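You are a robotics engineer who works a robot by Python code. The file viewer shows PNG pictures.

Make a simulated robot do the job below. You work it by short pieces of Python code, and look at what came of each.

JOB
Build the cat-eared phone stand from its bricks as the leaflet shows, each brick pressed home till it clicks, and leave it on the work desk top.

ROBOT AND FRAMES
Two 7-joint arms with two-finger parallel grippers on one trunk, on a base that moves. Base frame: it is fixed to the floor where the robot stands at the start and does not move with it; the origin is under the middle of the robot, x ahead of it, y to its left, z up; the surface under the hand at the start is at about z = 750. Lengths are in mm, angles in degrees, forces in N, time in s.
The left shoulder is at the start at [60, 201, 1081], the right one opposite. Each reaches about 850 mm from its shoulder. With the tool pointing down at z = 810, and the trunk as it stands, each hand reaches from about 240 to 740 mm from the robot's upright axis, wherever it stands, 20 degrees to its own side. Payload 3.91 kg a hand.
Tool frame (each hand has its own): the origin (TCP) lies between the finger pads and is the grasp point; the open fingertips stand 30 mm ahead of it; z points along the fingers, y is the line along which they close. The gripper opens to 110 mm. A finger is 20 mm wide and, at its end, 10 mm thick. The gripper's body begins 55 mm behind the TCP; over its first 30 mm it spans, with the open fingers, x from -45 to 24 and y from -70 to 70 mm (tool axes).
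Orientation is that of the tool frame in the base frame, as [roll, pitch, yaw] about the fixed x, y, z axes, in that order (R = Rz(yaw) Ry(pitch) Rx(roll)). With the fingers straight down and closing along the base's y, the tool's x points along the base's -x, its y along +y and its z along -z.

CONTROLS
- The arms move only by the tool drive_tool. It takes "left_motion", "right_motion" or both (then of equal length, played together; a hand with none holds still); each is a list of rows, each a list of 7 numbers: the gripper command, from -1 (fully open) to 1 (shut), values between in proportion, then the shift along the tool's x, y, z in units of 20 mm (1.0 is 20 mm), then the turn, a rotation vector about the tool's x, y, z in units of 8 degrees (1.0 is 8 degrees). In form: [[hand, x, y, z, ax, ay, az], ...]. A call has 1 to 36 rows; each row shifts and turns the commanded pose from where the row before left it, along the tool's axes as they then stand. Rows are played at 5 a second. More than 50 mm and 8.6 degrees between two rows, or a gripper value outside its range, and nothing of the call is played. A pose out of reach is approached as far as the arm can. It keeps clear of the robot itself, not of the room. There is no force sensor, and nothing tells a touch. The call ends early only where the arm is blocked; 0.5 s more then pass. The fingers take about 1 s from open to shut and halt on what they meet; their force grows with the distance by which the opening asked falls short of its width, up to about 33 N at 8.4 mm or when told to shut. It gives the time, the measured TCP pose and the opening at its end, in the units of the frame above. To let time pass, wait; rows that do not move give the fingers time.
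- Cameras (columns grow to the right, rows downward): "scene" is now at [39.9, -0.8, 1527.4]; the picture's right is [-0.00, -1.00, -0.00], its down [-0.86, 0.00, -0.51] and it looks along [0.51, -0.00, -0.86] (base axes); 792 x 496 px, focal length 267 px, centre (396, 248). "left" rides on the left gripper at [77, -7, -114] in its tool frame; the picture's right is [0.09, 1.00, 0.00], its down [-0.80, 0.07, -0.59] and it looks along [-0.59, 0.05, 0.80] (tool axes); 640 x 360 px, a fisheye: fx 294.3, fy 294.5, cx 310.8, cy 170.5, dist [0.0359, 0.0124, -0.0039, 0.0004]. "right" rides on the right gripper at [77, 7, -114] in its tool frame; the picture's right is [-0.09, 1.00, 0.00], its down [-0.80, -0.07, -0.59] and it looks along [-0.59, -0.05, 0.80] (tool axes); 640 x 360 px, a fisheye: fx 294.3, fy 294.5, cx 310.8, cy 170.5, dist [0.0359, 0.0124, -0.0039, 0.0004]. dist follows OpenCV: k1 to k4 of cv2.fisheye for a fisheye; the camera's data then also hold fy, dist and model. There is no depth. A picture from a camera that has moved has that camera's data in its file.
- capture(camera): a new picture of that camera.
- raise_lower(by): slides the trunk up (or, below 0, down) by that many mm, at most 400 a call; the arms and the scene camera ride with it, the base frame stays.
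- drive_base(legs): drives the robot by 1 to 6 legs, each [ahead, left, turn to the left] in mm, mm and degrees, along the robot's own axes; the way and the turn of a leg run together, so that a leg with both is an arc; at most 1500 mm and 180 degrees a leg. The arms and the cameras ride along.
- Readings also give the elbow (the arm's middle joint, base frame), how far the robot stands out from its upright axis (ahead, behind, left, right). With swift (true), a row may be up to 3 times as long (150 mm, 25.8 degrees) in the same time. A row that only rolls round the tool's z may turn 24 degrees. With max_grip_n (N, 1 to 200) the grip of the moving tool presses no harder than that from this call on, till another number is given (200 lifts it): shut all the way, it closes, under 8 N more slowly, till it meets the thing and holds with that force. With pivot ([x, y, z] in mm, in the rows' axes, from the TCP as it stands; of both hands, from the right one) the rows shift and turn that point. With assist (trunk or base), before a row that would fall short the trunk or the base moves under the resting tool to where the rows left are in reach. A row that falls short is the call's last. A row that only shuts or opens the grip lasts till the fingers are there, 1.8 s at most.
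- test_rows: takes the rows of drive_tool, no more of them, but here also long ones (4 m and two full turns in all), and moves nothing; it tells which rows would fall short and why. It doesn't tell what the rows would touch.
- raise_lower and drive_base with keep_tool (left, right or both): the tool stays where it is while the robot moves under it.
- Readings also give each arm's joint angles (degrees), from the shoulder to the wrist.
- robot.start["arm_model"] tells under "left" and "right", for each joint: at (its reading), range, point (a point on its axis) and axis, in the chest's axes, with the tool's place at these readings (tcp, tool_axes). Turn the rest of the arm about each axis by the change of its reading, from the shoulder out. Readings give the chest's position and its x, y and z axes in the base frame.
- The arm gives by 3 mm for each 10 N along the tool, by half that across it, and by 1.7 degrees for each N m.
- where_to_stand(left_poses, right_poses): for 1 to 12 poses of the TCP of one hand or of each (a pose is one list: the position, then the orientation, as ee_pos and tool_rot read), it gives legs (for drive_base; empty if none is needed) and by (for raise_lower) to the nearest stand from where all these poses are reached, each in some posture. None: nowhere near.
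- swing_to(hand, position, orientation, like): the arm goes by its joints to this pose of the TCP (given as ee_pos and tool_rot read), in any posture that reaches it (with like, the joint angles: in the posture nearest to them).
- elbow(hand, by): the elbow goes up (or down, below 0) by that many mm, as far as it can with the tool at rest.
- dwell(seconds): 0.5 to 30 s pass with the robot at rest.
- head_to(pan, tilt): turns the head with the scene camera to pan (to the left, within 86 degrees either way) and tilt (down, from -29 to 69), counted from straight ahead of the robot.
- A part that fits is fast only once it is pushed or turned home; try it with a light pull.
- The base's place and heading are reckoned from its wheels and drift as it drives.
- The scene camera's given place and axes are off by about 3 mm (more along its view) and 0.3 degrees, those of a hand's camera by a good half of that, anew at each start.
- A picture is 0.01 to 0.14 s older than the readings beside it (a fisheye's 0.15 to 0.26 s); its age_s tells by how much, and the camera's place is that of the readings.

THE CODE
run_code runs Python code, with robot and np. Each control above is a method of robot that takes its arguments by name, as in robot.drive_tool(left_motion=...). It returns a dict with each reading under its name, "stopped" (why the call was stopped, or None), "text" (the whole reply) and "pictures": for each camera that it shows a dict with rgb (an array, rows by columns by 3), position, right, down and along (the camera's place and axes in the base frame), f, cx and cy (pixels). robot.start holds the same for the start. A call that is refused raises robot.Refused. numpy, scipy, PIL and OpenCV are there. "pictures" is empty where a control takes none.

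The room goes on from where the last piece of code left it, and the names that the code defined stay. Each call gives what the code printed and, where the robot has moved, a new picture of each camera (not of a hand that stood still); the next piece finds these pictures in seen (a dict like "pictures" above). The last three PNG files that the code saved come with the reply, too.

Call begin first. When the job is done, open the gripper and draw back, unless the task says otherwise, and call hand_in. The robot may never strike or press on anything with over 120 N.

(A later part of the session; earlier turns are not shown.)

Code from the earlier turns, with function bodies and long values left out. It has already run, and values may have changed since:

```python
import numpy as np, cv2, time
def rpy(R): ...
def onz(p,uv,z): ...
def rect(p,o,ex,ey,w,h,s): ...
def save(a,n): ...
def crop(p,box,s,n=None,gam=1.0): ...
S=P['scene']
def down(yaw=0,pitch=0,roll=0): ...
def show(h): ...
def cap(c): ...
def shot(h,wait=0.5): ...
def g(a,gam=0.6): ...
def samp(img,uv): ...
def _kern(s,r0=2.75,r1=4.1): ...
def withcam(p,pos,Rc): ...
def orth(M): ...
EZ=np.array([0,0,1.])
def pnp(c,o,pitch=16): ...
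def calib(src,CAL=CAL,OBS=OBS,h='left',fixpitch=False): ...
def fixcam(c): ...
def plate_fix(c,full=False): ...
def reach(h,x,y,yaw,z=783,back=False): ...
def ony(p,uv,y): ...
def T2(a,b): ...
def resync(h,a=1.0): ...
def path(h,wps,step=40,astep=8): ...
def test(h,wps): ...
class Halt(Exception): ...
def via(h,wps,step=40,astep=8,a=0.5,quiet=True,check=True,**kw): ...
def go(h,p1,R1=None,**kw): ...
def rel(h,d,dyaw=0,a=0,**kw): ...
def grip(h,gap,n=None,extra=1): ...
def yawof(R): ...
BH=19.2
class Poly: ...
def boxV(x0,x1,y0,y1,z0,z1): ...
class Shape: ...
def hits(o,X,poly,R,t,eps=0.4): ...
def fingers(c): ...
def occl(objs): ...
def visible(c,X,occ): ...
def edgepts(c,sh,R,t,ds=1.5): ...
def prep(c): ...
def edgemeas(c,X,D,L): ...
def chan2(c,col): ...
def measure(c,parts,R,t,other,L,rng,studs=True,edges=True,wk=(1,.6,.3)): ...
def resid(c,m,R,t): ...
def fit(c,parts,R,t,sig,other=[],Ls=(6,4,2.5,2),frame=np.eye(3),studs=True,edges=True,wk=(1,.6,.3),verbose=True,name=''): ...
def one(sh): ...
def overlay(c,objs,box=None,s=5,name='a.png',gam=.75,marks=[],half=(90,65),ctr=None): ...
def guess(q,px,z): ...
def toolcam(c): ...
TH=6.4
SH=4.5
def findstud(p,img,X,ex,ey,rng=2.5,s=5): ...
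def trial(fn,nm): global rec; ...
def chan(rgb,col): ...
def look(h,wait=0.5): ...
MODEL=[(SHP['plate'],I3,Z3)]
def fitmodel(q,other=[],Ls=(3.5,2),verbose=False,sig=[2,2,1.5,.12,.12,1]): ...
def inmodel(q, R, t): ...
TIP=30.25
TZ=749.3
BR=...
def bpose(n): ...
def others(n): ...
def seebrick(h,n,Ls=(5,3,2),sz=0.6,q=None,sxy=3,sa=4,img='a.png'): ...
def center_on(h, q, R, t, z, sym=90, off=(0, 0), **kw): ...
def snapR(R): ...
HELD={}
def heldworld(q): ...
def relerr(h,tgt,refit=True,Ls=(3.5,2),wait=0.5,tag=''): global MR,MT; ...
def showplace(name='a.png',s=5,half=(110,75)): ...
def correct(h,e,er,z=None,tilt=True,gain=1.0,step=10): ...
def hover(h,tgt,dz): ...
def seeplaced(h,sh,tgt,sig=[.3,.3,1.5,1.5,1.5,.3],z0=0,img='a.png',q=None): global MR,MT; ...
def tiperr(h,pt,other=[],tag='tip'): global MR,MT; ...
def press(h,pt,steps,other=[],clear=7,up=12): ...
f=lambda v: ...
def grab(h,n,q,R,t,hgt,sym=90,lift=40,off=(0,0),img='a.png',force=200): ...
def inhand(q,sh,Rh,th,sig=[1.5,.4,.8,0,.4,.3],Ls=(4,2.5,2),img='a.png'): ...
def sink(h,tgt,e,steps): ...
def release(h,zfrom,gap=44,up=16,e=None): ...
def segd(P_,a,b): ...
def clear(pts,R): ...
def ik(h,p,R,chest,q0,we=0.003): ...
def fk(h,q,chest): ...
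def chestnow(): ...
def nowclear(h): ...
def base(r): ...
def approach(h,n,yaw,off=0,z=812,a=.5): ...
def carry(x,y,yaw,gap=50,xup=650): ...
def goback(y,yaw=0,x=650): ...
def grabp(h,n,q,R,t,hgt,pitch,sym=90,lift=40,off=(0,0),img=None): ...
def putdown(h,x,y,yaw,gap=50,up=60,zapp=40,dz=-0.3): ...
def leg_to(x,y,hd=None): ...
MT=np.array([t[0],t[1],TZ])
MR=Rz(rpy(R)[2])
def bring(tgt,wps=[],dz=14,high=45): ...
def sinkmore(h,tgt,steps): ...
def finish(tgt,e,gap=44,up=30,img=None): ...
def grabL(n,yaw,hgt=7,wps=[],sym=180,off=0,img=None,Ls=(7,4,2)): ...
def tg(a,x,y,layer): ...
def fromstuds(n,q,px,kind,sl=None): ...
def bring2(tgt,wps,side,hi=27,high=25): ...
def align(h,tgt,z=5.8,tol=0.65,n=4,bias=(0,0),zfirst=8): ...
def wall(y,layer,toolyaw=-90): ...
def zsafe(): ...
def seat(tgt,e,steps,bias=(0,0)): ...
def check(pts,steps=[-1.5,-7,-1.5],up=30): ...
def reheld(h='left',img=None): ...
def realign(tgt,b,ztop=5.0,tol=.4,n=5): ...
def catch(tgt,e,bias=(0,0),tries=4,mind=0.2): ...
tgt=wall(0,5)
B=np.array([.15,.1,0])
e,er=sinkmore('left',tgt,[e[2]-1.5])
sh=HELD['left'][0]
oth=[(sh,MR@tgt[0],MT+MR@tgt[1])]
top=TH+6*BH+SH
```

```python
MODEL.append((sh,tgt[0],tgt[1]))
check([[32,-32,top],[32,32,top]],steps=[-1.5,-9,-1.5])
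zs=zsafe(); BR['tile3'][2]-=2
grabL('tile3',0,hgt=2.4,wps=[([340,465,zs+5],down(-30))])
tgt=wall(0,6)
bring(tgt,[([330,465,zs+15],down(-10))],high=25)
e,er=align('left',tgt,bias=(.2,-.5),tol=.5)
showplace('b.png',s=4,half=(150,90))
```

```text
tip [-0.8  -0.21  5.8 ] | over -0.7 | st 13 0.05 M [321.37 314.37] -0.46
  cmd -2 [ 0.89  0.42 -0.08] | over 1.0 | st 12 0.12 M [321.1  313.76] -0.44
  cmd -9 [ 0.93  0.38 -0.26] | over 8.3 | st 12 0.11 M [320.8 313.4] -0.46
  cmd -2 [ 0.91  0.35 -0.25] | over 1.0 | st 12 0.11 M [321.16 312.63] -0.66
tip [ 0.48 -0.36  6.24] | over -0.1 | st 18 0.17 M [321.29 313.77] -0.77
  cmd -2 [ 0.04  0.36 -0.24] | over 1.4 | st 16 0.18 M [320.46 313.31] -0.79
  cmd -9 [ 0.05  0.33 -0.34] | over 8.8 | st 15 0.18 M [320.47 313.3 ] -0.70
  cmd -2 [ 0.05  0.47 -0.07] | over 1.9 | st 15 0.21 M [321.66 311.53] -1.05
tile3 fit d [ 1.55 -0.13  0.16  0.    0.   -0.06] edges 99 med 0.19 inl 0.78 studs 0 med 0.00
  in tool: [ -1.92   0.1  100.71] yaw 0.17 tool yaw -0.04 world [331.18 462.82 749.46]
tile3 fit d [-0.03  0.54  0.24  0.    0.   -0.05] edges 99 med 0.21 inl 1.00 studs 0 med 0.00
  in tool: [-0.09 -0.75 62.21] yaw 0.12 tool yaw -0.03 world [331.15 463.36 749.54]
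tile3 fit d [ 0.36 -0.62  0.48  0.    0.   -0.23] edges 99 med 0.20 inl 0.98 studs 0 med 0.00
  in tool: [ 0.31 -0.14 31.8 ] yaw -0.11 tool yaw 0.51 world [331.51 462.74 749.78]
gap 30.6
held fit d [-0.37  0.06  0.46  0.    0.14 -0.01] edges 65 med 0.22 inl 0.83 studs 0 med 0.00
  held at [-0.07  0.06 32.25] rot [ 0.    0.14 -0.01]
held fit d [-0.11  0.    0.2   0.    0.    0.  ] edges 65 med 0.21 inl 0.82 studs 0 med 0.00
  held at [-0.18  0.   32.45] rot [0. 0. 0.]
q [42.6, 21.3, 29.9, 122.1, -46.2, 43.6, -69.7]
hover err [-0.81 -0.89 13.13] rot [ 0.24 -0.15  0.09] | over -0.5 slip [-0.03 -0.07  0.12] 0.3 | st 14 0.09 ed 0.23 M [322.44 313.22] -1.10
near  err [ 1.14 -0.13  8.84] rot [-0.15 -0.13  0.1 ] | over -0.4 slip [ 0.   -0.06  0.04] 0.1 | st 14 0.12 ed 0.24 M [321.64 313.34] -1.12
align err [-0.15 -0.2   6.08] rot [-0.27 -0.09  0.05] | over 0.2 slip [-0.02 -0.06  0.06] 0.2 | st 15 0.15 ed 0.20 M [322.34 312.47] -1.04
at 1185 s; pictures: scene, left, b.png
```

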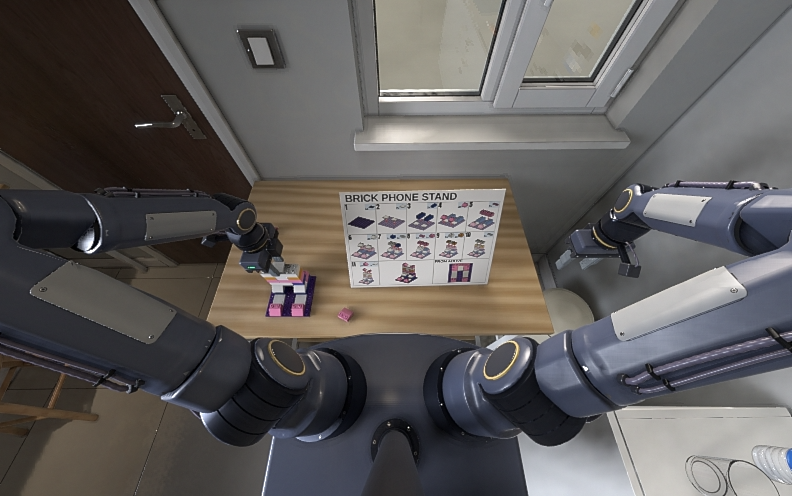

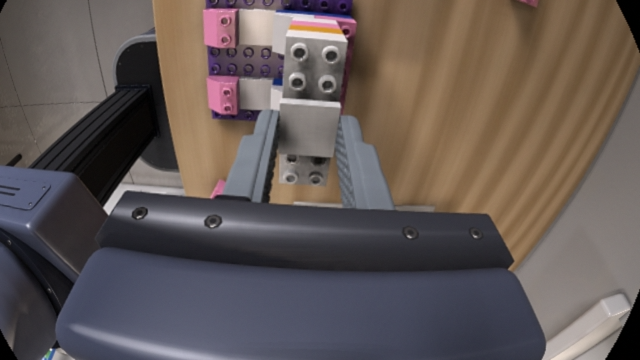

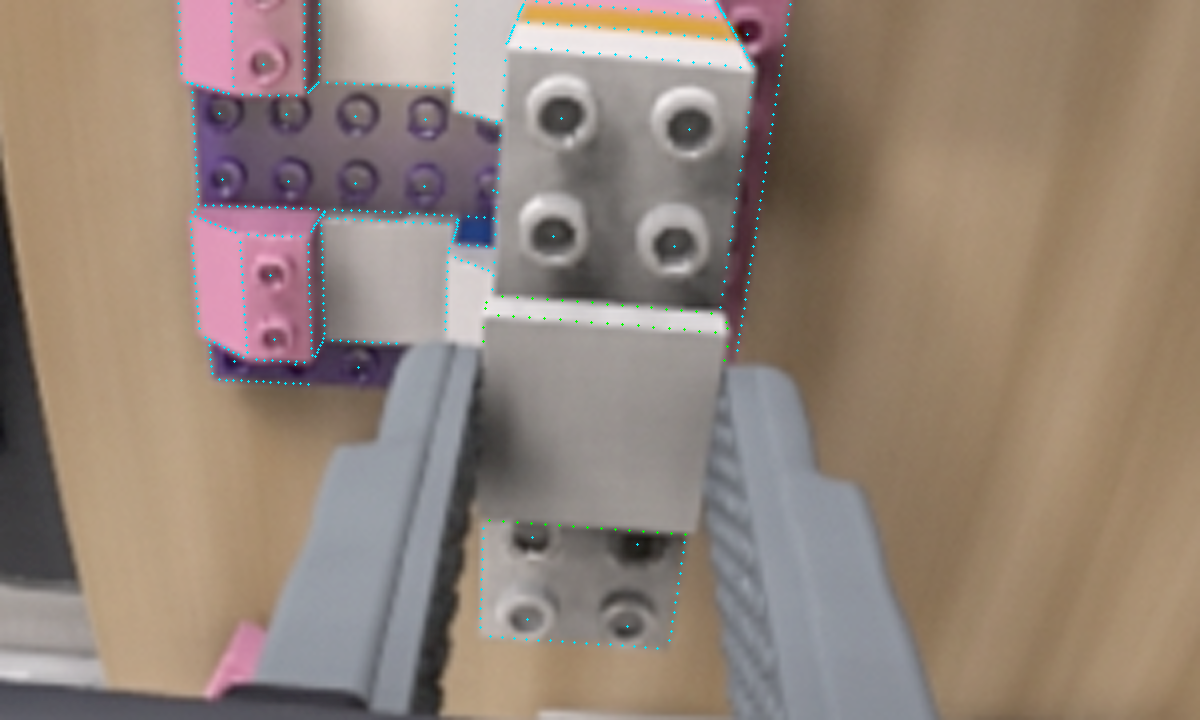

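```python
e=seat(tgt,e,[-3.5,-6],bias=(.2,-.4))
finish(tgt,e,up=30)
check([[32,0,TH+6*BH+TH]],steps=[-1.5,-7,-1.5])
zs=zsafe(); BR['ps3'][2]-=2
grabL('ps3',0,hgt=6.5,wps=[([480,420,zs+5],down(-30))],off=-1,img='a.png')
tgt=wall(32,6); print('high side toward',tgt[0][:,0])
assert tgt[0][1,0]>0.9
bring2(tgt,[([555,425,900],down(0)),([480,400,zs+20],down(-60))],(0,2.0),hi=16,high=25)
e,er=align('left',tgt,bias=(.2,-.1),tol=.55)
showplace('b.png',s=4,half=(150,90))
```

```text
cmd  2.0 err [ 0.2  -0.39  3.11] rot [-0.19 -0.12 -0.1 ] | over 1.4 slip [-0.03 -0.05  0.05] 0.2 | st 15 0.12 ed 0.24 M [323.08 311.39] -0.93
 cmd -1.0 err [ 0.23 -0.42  2.6 ] rot [-0.09 -0.11 -0.11] | over 3.9 slip [-0.03 -0.06  0.06] 0.2 | st 16 0.10 ed 0.24 M [323.12 311.47] -0.91
 cmd -3.5 err [ 0.24 -0.41 -0.14] rot [-0.12 -0.13 -0.07] | over 4.1 slip [-0.05 -0.05  0.04] 0.1 | st 14 0.13 ed 0.23 M [322.05 313.25] -0.95
 cmd -6.0 err [ 0.24 -0.42 -0.15] rot [-0.1  -0.13 -0.08] | over 6.6 slip [-0.05 -0.05  0.03] 0.1 | st 14 0.14 ed 0.23 M [322.05 313.24] -0.95
 cmd -1.0 err [ 0.23 -0.41 -0.12] rot [-0.11 -0.12 -0.05] | over 1.6 slip [-0.05 -0.05  0.03] 0.1 | st 13 0.15 ed 0.24 M [322.07 313.26] -0.97
placed err [ 0.04 -0.09  0.45] rot [ 0.14  0.18 -0.07] ed 98 0.22 st 0 0.00 M [321.97 312.65 749.98] -0.9
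tip [-1.23 -0.12  7.14] | over 1.2 | st 13 0.13 M [323.27 312.42] -0.90
  cmd -2 [-0.06  0.8   0.15] | over 2.5 | st 14 0.10 M [322.99 312.45] -0.90
  cmd -7 [-0.01  0.78 -0.  ] | over 7.8 | st 14 0.09 M [322.61 312.48] -0.89
  cmd -2 [-0.04  0.83  0.22] | over 2.2 | st 14 0.11 M [322.85 312.  ] -0.84
ps3 fit d [0.92 0.15 0.18 0.   0.   0.05] edges 135 med 0.27 inl 0.96 studs 2 med 0.10
  in tool: [ -0.9   -2.14 100.87] yaw 179.73 tool yaw 0.09 world [556.13 423.69 749.48]
ps3 fit d [-0.18 -1.2   0.09  0.    0.    0.12] edges 124 med 0.25 inl 0.90 studs 2 med 0.07
  in tool: [ 0.63 -0.72 63.26] yaw 179.84 tool yaw -0.49 world [555.95 422.49 749.39]
ps3 fit d [ 0.32  0.91  0.53  0.    0.   -0.22] edges 119 med 0.32 inl 0.77 studs 2 med 0.08
  in tool: [-2.19  0.13 36.13] yaw 179.62 tool yaw 0.03 world [556.27 423.41 749.83]
gap 30.3
held fit d [-0.33  0.06  0.42  0.   -0.21  0.02] edges 91 med 0.16 inl 0.79 studs 2 med 0.08
  held at [-2.53  0.06 36.55] rot [ 0.   -0.21  0.02]
held fit d [ 0.02  0.02  0.06  0.   -0.01  0.01] edges 91 med 0.21 inl 0.81 studs 2 med 0.06
  held at [-2.51  0.02 36.61] rot [ 0.   -0.01  0.01]
high side toward [ 0.  1. -0.]
q [47.6, 19.9, 29.6, 118.9, -42.5, 44.5, -78.8]
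high  err [-0.62  0.83 14.91] rot [-0.11 -0.39  0.26] | over -0.7 slip [ 0.04 -0.15 -0.12] -0.3 | st 13 0.21 ed 0.19 M [323.48 311.91] -0.89
high  err [ 0.31  2.71 14.33] rot [-0.11  0.21 -0.26] | over -0.3 slip [ 0.04 -0.14 -0.13] -0.3 | st 11 0.19 ed 0.22 M [323.11 311.98] -0.89
hover err [ 0.19  2.75 10.79] rot [-0.13  0.22 -0.15] | over -0.3 slip [ 0.   -0.14 -0.11] -0.5 | st 12 0.23 ed 0.20 M [322.79 311.46] -0.94
near  err [-0.08 -0.07  7.83] rot [ 0.41  0.24 -0.18] | over 1.0 slip [ 0.06 -0.14 -0.15] -0.5 | st 13 0.23 ed 0.21 M [323.06 312.08] -0.90
align err [-0.2  -0.13  6.24] rot [ 0.37  0.25 -0.2 ] | over 0.6 slip [ 0.03 -0.16 -0.14] -0.5 | st 10 0.19 ed 0.22 M [323.16 313.23] -0.91
at 1221 s; pictures: scene, left, a.png, b.png
```

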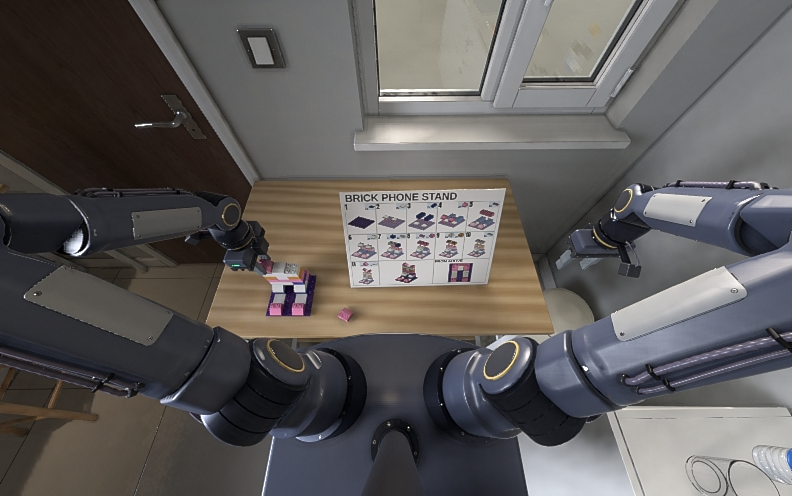

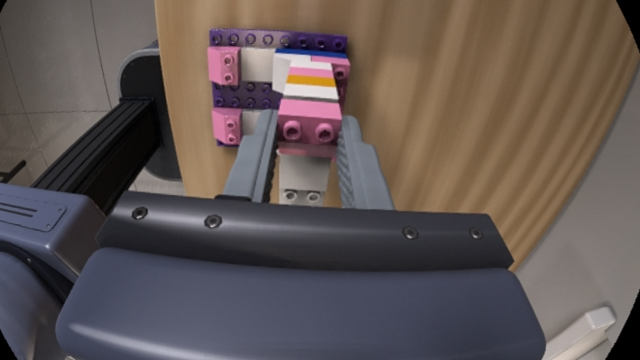

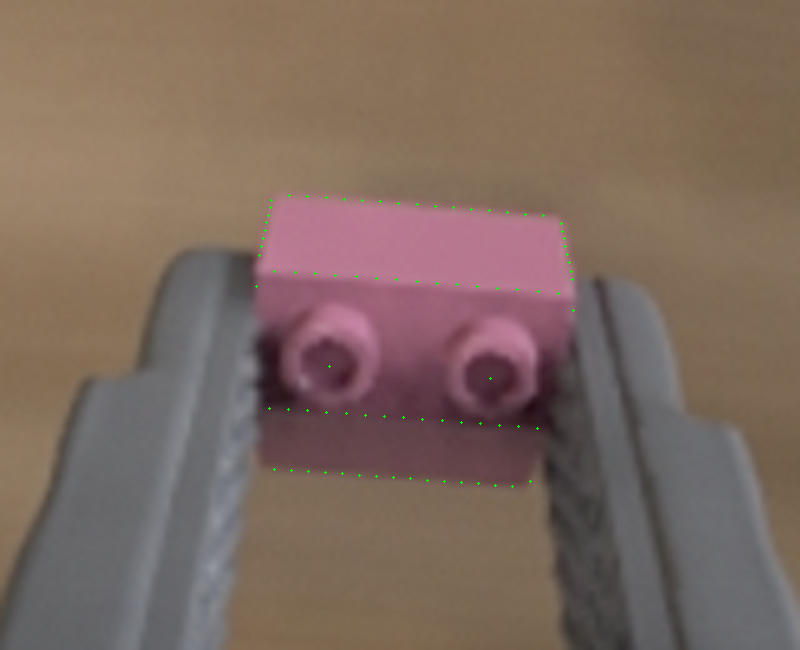

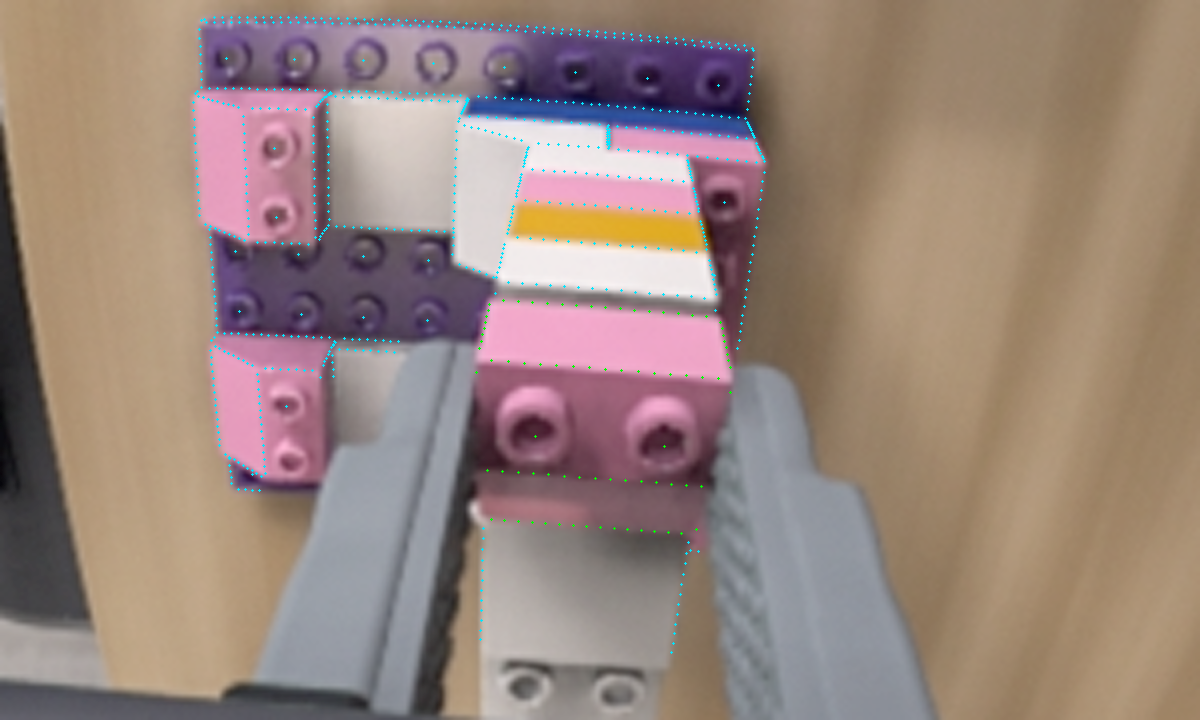

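```python
e=seat(tgt,e,[-3.5,-6,-8.5],bias=(.2,-.3))
finish(tgt,e,up=30)
check([[32,40,TH+7*BH+SH]],steps=[-1.5])
zs=zsafe()
via('left',[([320,220,zs+5],down(-40)),([300,150,900],down(-29))],quiet=False)
print(test('left',[([262,143,850],down(-29.2)),([262,143,786],down(-29.2))]))
C=down(-29.2,-8); print(test('left',[(np.array([262,143,820])-C@[0,0,TIP],C),(np.array([262,143,756])-C@[0,0,TIP],C)]))
```

```text
cmd  2.0 err [ 0.12 -0.22  2.77] rot [ 0.25  0.18 -0.16] | over 1.3 slip [-0.03 -0.14 -0.1 ] -0.5 | st 14 0.18 ed 0.19 M [322.83 311.77] -0.89
 cmd -1.0 err [ 0.18 -0.33  1.51] rot [ 0.46  0.2  -0.09] | over 3.2 slip [ 0.09 -0.15 -0.19] -0.4 | st 13 0.13 ed 0.19 M [323.07 311.93] -0.90
 cmd -3.5 err [ 0.16 -0.3  -0.19] rot [ 0.41  0.15 -0.11] | over 4.6 slip [ 0.04 -0.14 -0.09] -0.4 | st 12 0.19 ed 0.20 M [323.15 312.53] -0.92
 cmd -6.0 err [ 0.19 -0.31 -0.25] rot [ 0.36  0.14 -0.15] | over 7.1 slip [ 0.01 -0.14 -0.06] -0.4 | st 13 0.15 ed 0.18 M [323.16 312.4 ] -0.89
 cmd -8.5 err [ 0.18 -0.2  -0.38] rot [ 0.35  0.06 -0.21] | over 9.3 slip [-0.06 -0.13 -0.12] -0.7 | st 13 0.20 ed 0.20 M [323.21 312.36] -0.85
 cmd -1.0 err [ 0.17 -0.18 -0.28] rot [ 0.35  0.06 -0.2 ] | over 1.9 slip [-0.04 -0.13 -0.14] -0.7 | st 14 0.19 ed 0.22 M [323.37 312.7 ] -0.93
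placed err [ 0.22 -0.06 -0.13] rot [-0.65 -0.3   0.13] ed 133 0.31 st 2 0.11 M [322.66 312.45 750.13] -0.96
tip [-1.82 -1.09  5.91] | over -0.7 | st 17 0.18 M [323.02 312.86] -0.94
  cmd -2 [ 1.04  0.22 -0.29] | over 1.8 | st 16 0.26 M [324.   312.53] -0.93
left t=1239.8 pos [302.7 150.2 900.2] rot [179.9, -0.2, 150.8] gap 50.4 q [8.5, 28.7, 24.7, 135.1, -56.1, 38.6, 36.3] stopped None
left hand would fall short: row 2 (row 2: the arm would meet the robot's body; short by 24.0 mm and 0.0 degrees; the last pose is in reach with the trunk moved by -50.0 mm; with assist the robot looks for a place from which the rows are in reach)
every row is in reach
at 1240 s; pictures: scene, left
```

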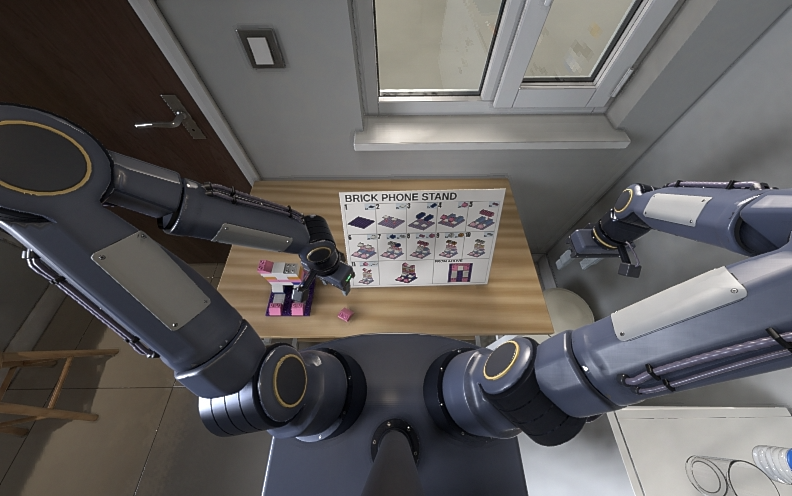

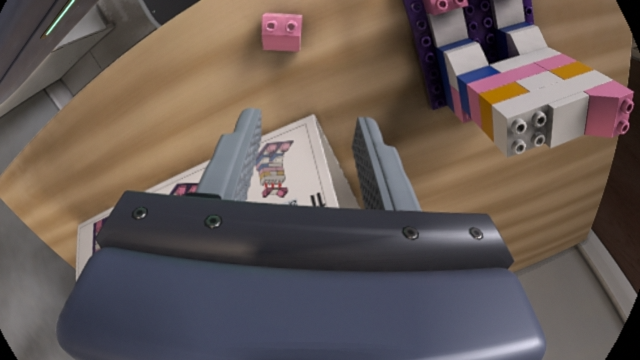

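```python
seebrick('left','ps1',img=None,Ls=(6,4,2))
C=down(BR['ps1'][3]-180,-8); p_=np.array([BR['ps1'][1],BR['ps1'][2],TZ+36])-C@[0,0,TIP]
via('left',[(p_+[5,0,30],C),(p_,C)],step=20)
q,R,t=seebrick('left','ps1',img=None)
_rel=rel
def rel(h,d,**kw): return _rel(h,[8,0,d[2]] if d[0]==-8 else d,**kw)
grabp('left','ps1',q,R,t,6,-8,off=(-1,0))
rel=_rel
w=[([290,100,840],down(0,-8)),([290,40,840],down(90,-8))]
print(test('left',w)); via('left',w)
putdown('left',290,40,90); seebrick('left','ps1',img=None)
grabL('ps1',-90,hgt=6.5,wps=[([292,40,860],down(0))],off=1,img='a.png')
tgt=wall(-32,6); print('high side toward',tgt[0][:,0])
```

```text
ps1 fit d [ 1.12 -0.09  0.16  0.    0.   -0.05] edges 162 med 0.26 inl 0.87 studs 2 med 0.09
  in tool: [ 30.35 -25.92 151.6 ] yaw 150.78 tool yaw -29.13 world [262.62 143.03 749.46]
ps1 fit d [-0.42 -0.31  0.19  0.    0.   -0.46] edges 133 med 0.30 inl 0.73 studs 2 med 0.14
  in tool: [-4.78  0.24 64.71] yaw 150.31 tool yaw -29.16 world [262.2  142.73 749.49]
ps1 fit d [-0.09 -0.29  0.47  0.    0.    0.5 ] edges 137 med 0.24 inl 0.88 studs 2 med 0.13
  in tool: [-2.66  0.62 35.82] yaw 150.81 tool yaw -29.74 world [262.1  142.44 749.77]
gap 30.6
held fit d [-0.03  0.01  0.67  0.   -0.35 -0.05] edges 103 med 0.20 inl 0.78 studs 2 med 0.09
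  held at [-2.69  0.01 36.49] rot [-0.   -0.35 -0.05]
every row is in reach
ps1 fit d [ 1.69 -0.45  0.01  0.    0.   -0.32] edges 139 med 0.14 inl 0.91 studs 2 med 0.04
  in tool: [-10.64  -2.1   95.75] yaw -90.27 tool yaw 90.21 world [291.69  39.55 749.31]
ps1 fit d [ 0.04 -0.06  0.07  0.    0.   -0.02] edges 118 med 0.39 inl 0.75 studs 2 med 0.07
  in tool: [ -1.41  -0.99 101.97] yaw -90.29 tool yaw -89.94 world [291.73  39.49 749.37]
ps1 fit d [-0.7  -0.53 -0.    0.    0.    0.13] edges 116 med 0.30 inl 0.85 studs 2 med 0.09
  in tool: [ 1.16 -1.06 63.28] yaw -90.17 tool yaw -89.95 world [291.02  38.96 749.3 ]
ps1 fit d [-0.18  1.17  0.1   0.    0.    0.22] edges 115 med 0.31 inl 0.90 studs 2 med 0.06
  in tool: [ 0.84  0.69 36.89] yaw -89.95 tool yaw -90.33 world [290.84  40.13 749.4 ]
gap 30.4
held fit d [-0.62 -0.15  0.24  0.    0.02  0.03] edges 77 med 0.17 inl 0.79 studs 2 med 0.10
  held at [ 0.22 -0.15 37.12] rot [0.   0.02 0.03]
held fit d [-0.09 -0.03  0.17  0.    0.    0.  ] edges 74 med 0.16 inl 0.84 studs 2 med 0.23
  held at [ 0.13 -0.03 37.29] rot [0. 0. 0.]
high side toward [-0. -1. -0.]
at 1267 s; pictures: scene, left, a.png
```

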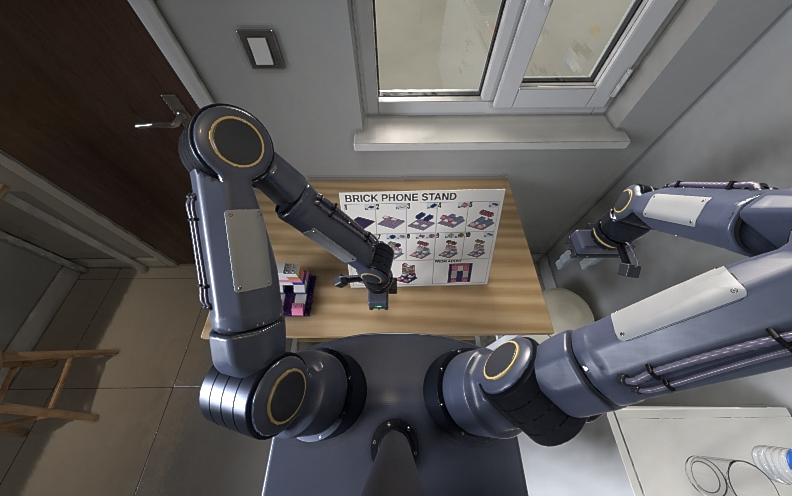

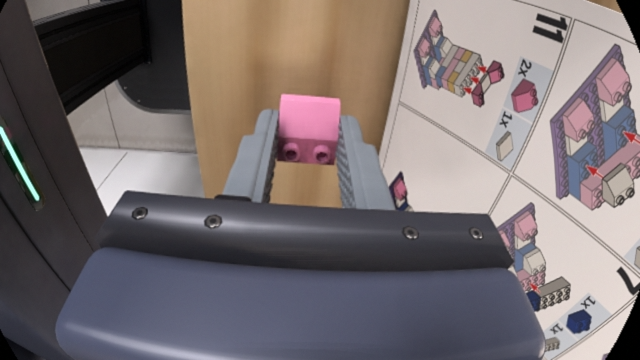

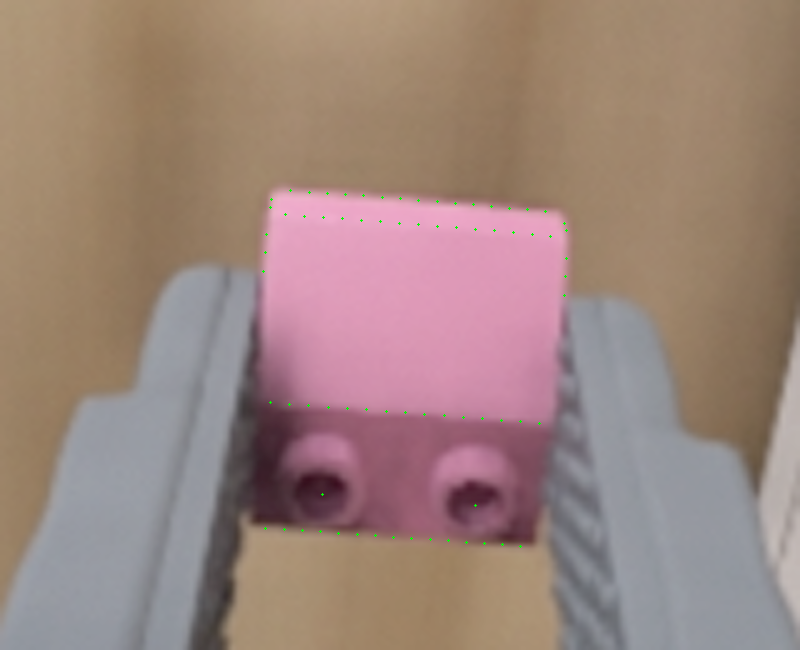

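```python
zs=zsafe()
bring2(tgt,[([291,60,zs+15],down(-90)),([310,200,zs+15],down(-90))],(0,-2.5),hi=16,high=25)
e,er=align('left',tgt,bias=(.2,-.7),tol=.55)
e=seat(tgt,e,[-3.5,-6,-8.5],bias=(.2,-.45))
finish(tgt,e,up=30)
check([[32,-40,TH+7*BH+SH]],steps=[-1.5],up=40)
print(len(MODEL),BR)
```

```text
q [37.4, 21.9, 31.3, 123.4, -46.6, 44.8, -62.5]
high  err [ 1.33 -3.38 14.68] rot [-0.03 -0.27  0.21] | over -0.3 slip [ 0.03 -0.18 -0.01] 0.0 | st 5 0.12 ed 0.18 M [323.88 312.41] -1.18
high  err [-0.62 -1.11 13.41] rot [-0.03  0.35 -0.33] | over -0.8 slip [ 0.02 -0.17  0.01] 0.0 | st 5 0.17 ed 0.20 M [323.33 311.98] -1.06
high  err [ 0.14 -3.28 14.97] rot [-0.07  0.4  -0.4 ] | over -1.0 slip [ 0.03 -0.15  0.03] -0.0 | st 7 0.21 ed 0.19 M [323.18 312.44] -1.01
hover err [-0.05 -2.97 10.11] rot [-0.09  0.37 -0.44] | over -1.0 slip [ 0.01 -0.16  0.04] -0.0 | st 6 0.18 ed 0.18 M [323.66 312.93] -0.95
near  err [-0.03 -1.12  7.74] rot [-0.02 -0.12  0.17] | over -1.4 slip [ 0.04 -0.14  0.02] -0.0 | st 7 0.18 ed 0.22 M [323.64 312.14] -1.06
align err [-0.31 -1.    5.6 ] rot [-0.01 -0.16  0.11] | over -0.8 slip [-0.12 -0.14  0.15] -0.2 | st 8 0.21 ed 0.20 M [323.03 312.08] -1.01
 cmd  2.0 err [-0.02 -0.29  2.98] rot [ 0.07 -0.12  0.12] | over -0.0 slip [-0.02 -0.19 -0.01] 0.0 | st 6 0.13 ed 0.19 M [324.08 311.78] -1.01
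 cmd -1.0 err [ 0.03 -0.35  2.13] rot [-0.04 -0.12  0.08] | over 1.4 slip [ 0.   -0.18 -0.03] 0.0 | st 7 0.13 ed 0.20 M [324.36 312.25] -1.05
 cmd -3.5 err [ 0.06 -0.11 -0.61] rot [-0.17 -0.01  0.07] | over 1.9 slip [ 0.01 -0.18  0.02] 0.1 | st 6 0.08 ed 0.21 M [323.56 312.16] -1.06
 cmd -6.0 err [ 0.1  -0.09 -0.7 ] rot [-0.16  0.01  0.09] | over 4.4 slip [ 0.03 -0.17  0.  ] 0.0 | st 6 0.06 ed 0.23 M [323.58 312.1 ] -1.08
 cmd -8.5 err [ 0.07 -0.21 -0.67] rot [-0.1  -0.01  0.05] | over 6.8 slip [ 0.02 -0.18  0.01] 0.0 | st 6 0.06 ed 0.20 M [323.58 312.2 ] -1.04
 cmd -1.0 err [ 0.09 -0.02 -0.56] rot [-0.19 -0.01  0.11] | over -1.3 slip [ 0.02 -0.13  0.01] 0.0 | st 6 0.07 ed 0.21 M [322.95 312.56] -1.07
placed err [ 0.03  0.01 -0.44] rot [-0.6  -0.19  0.04] ed 91 0.24 st 2 0.08 M [323.07 312.53 750.22] -1.18
tip [-0.87  1.23  4.12] | over -1.6 | st 6 0.04 M [322.65 312.35] -1.06
  cmd -2 [ 0.1   0.82 -0.44] | over -0.3 | st 6 0.24 M [323.75 312.31] -1.11
21 {}
at 1294 s; pictures: scene, left
```

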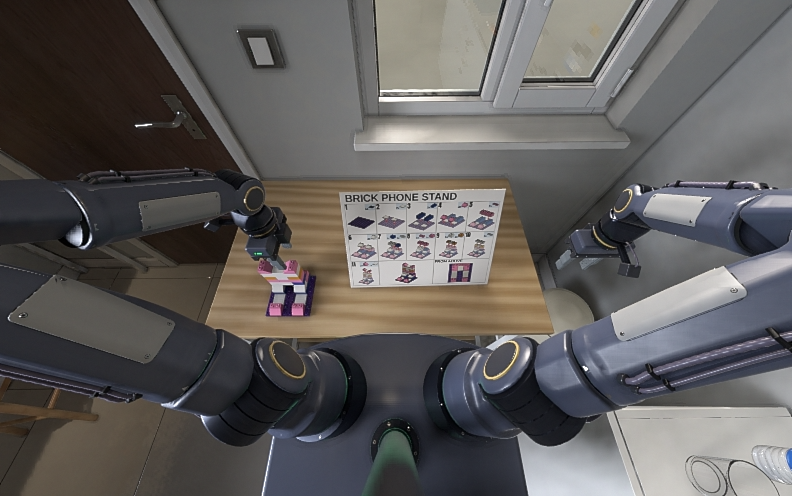

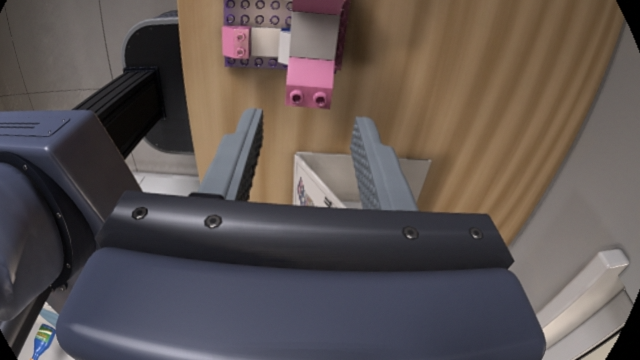

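```python
grip('left',110)
w=[([340,420,1000],down(-90,10)),([320,460,880],down(-90,50))]
print(test('left',w)); via('left',w)
V1=look('left')
w=[([300,460,900],down(-70,45)),([235,420,885],down(-50,48))]
print(test('left',w)); via('left',w)
V2=look('left')
def upright(q,ctr,w=190,hh=190,s=4.5):
    d=ctr-q['position']; d/=np.linalg.norm(d); ex=np.cross(d,EZ); ex/=np.linalg.norm(ex); ey=np.cross(d,ex)
    return g(rect(q,ctr-ex*w/2-ey*hh/2,ex,ey,w,hh,s),.8)
ctr=MT+[10,0,65]
save(np.hstack([upright(V1,ctr),upright(V2,ctr)]),'a.png')
```

```text
every row is in reach
every row is in reach
at 1301 s; pictures: scene, left, a.png
```

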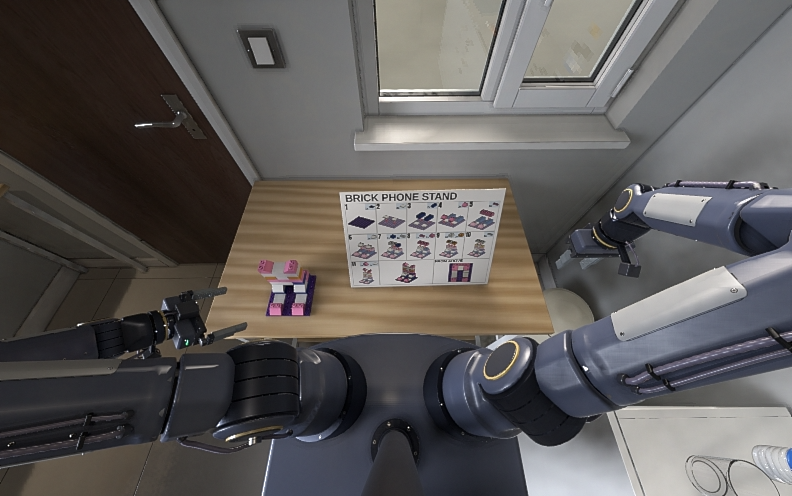

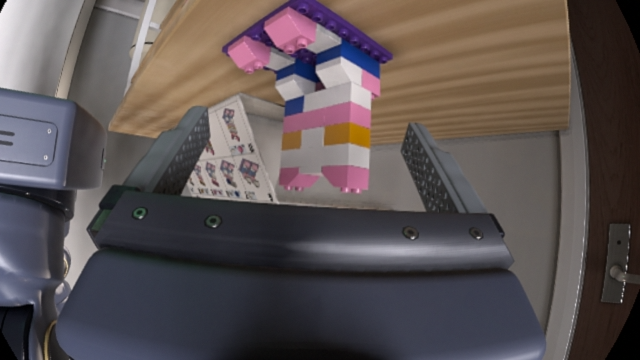

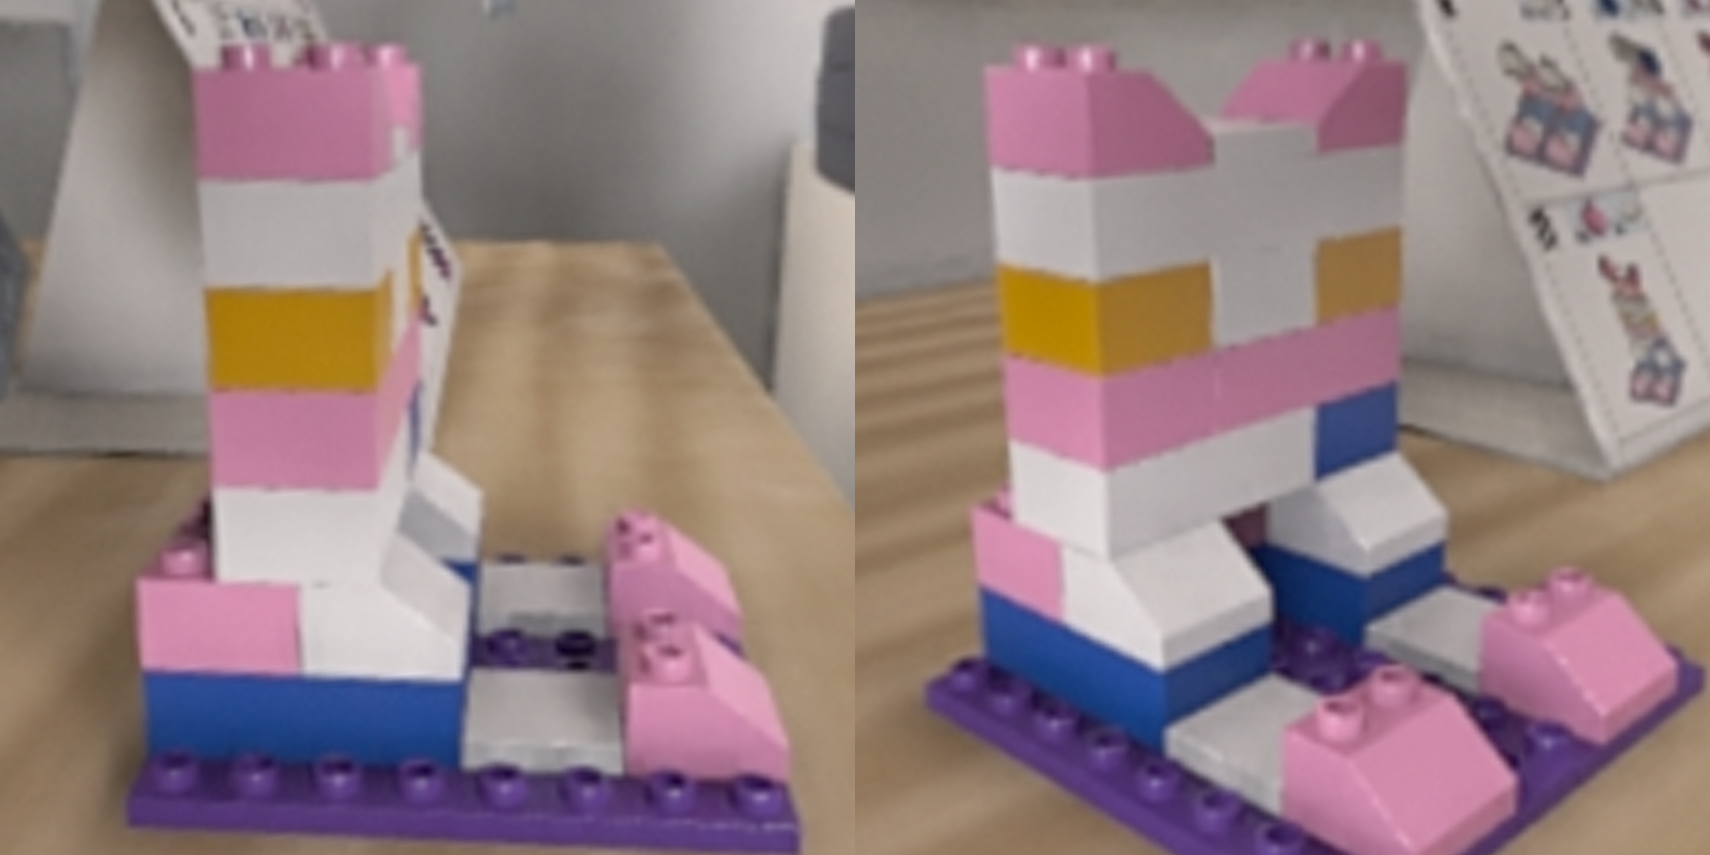

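```python
grip('left',52)
pt=np.array([32,0,TH+5*BH+7.]); yw=rpy(MR)[2]-90
via('left',[([260,450,960],down(-60,30)),([340,400,1000],down(-85,5)),(MT+MR@pt+[0,0,TIP+75],down(yw))],quiet=False)
go('left',MT+MR@pt+[0,0,TIP+42],down(yw),step=15)
e=tiperr('left',pt); rel('left',-MR@np.array([e[0],e[1],0])+[0,0,-e[2]],step=10)
for i in range(3):
    e=tiperr('left',pt)
    if abs(e[0])<.5: break
    rel('left',-.7*MR@np.array([e[0],0,0]))
print('gap',grip('left',0,15,extra=2)); e0=tiperr('left',pt,tag='gripped'); z0=relerr.M[1][2]
rel('left',[0,0,5],step=2); MT[2]+=4
q=look('left'); R,t,inf=fitmodel(q); print('lifted: tip in model',R.T@(q['t']+q['Rt']@[0,0,TIP]-t)-pt,'model z rise',t[2]-z0,'rot',rpy(R),inf['ns'],inf['e']); MT[2]=TZ
rel('left',[0,0,-5.3],step=1.5); tiperr('left',pt,tag='set back')
grip('left',52,extra=2); rel('left',[0,0,60],step=12)
tiperr('left',pt,tag='clear')
```

```text
left t=1305.2 pos [356.9 310.4 963.6] rot [-180.0, 0.1, 88.9] gap 51.8 q [51.7, 16.7, 43.5, 119.4, -40.4, 52.5, -73.7] stopped None
tip [ 0.   -0.43 41.9 ] | over -0.0 | st 11 0.18 M [323.31 312.08] -0.96
tip [-0.41 -0.84 -0.96] | over 0.2 | st 10 0.17 M [323.23 312.35] -0.90
gap 31.3
gripped [ 0.16 -0.65 -0.81] | over 0.1 | st 12 0.11 M [323.56 312.29] -1.06
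lifted: tip in model [ 0.17 -0.67 -0.83] model z rise 4.3003682766659495 rot [ 0.1   0.2  -1.07] 13 0.23730450147939425
set back [ 0.15 -0.66 -0.82] | over 0.3 | st 12 0.10 M [323.21 314.2 ] -1.07
clear [-0.64 -2.38 60.33] | over 1.4 | st 11 0.15 M [323.91 313.6 ] -1.15
at 1317 s; pictures: scene, left
```

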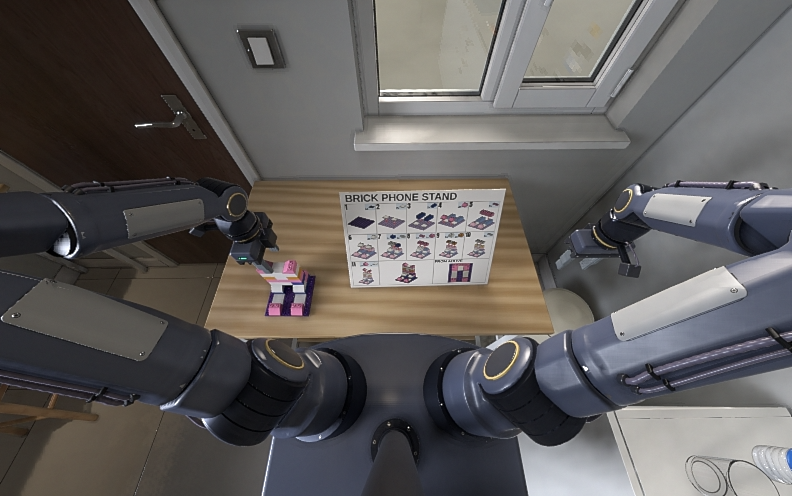

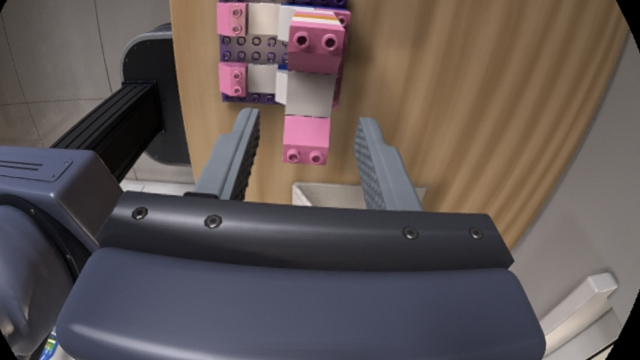

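```python
grip('left',110,200); grip('right',110)
via('left',[([340,340,1040],down(-60)),([300,380,1060],down(0))],quiet=False)
robot.dwell(seconds=2)
S9=cap('scene'); q=look('left')
print('leaflet foot corners now',onz(S9,[(351,288),(488,285)],750))
a=np.hstack([crop(S,(200,165,560,345),2.4),crop(S9,(200,165,560,345),2.4)]); save(a,'a.png')
R,t,inf=fitmodel(q); print(t,rpy(R),inf['e']); show('right')
```

```text
left t=1322.1 pos [ 300.1  379.8 1060.4] rot [179.8, 0.0, 180.0] gap 109.6 q [63.0, -7.6, 35.7, 114.9, -15.2, 62.6, -20.5] stopped None
leaflet foot corners now [[ 347.2   138.54  750.  ]
 [ 352.47 -287.5   750.  ]]
[323.51 314.48 749.95] [ 0.    0.01 -0.93] 0.30932838200276935
right t=1324.6 pos [ 330.6 -440.8  950.2] rot [179.9, -0.1, 179.8] gap 109.9 q [37.8, 14.4, 2.5, 109.7, -23.4, 46.5, -21.1] stopped None
at 1325 s; pictures: scene, right, left, a.png
```

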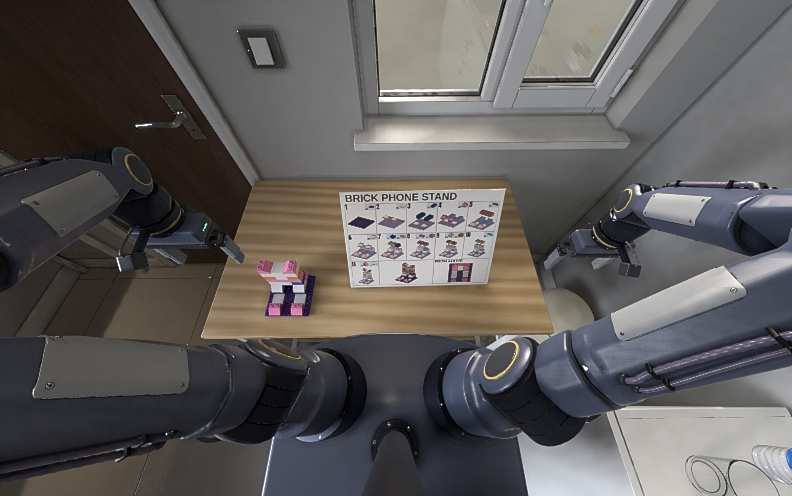

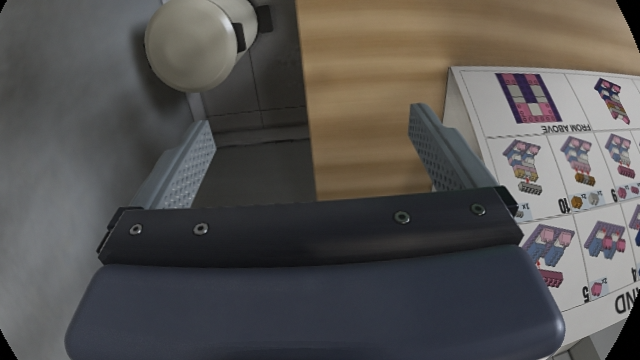

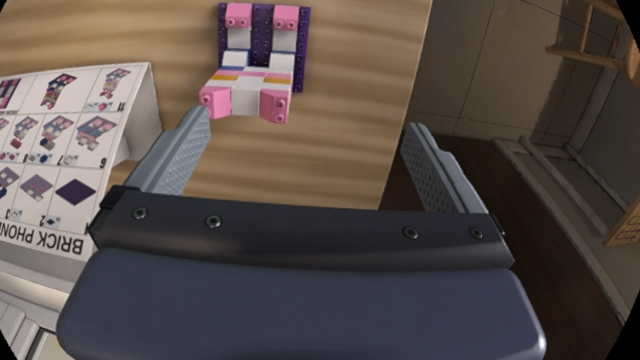

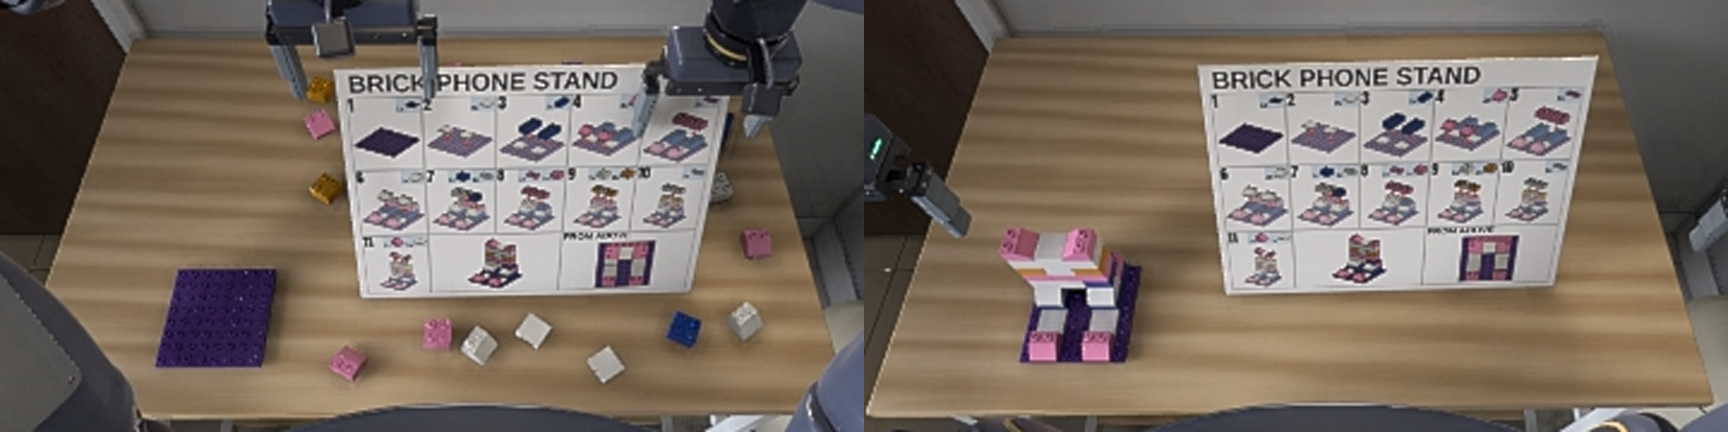

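Request:
hand_in()

```text
Handed in.
```

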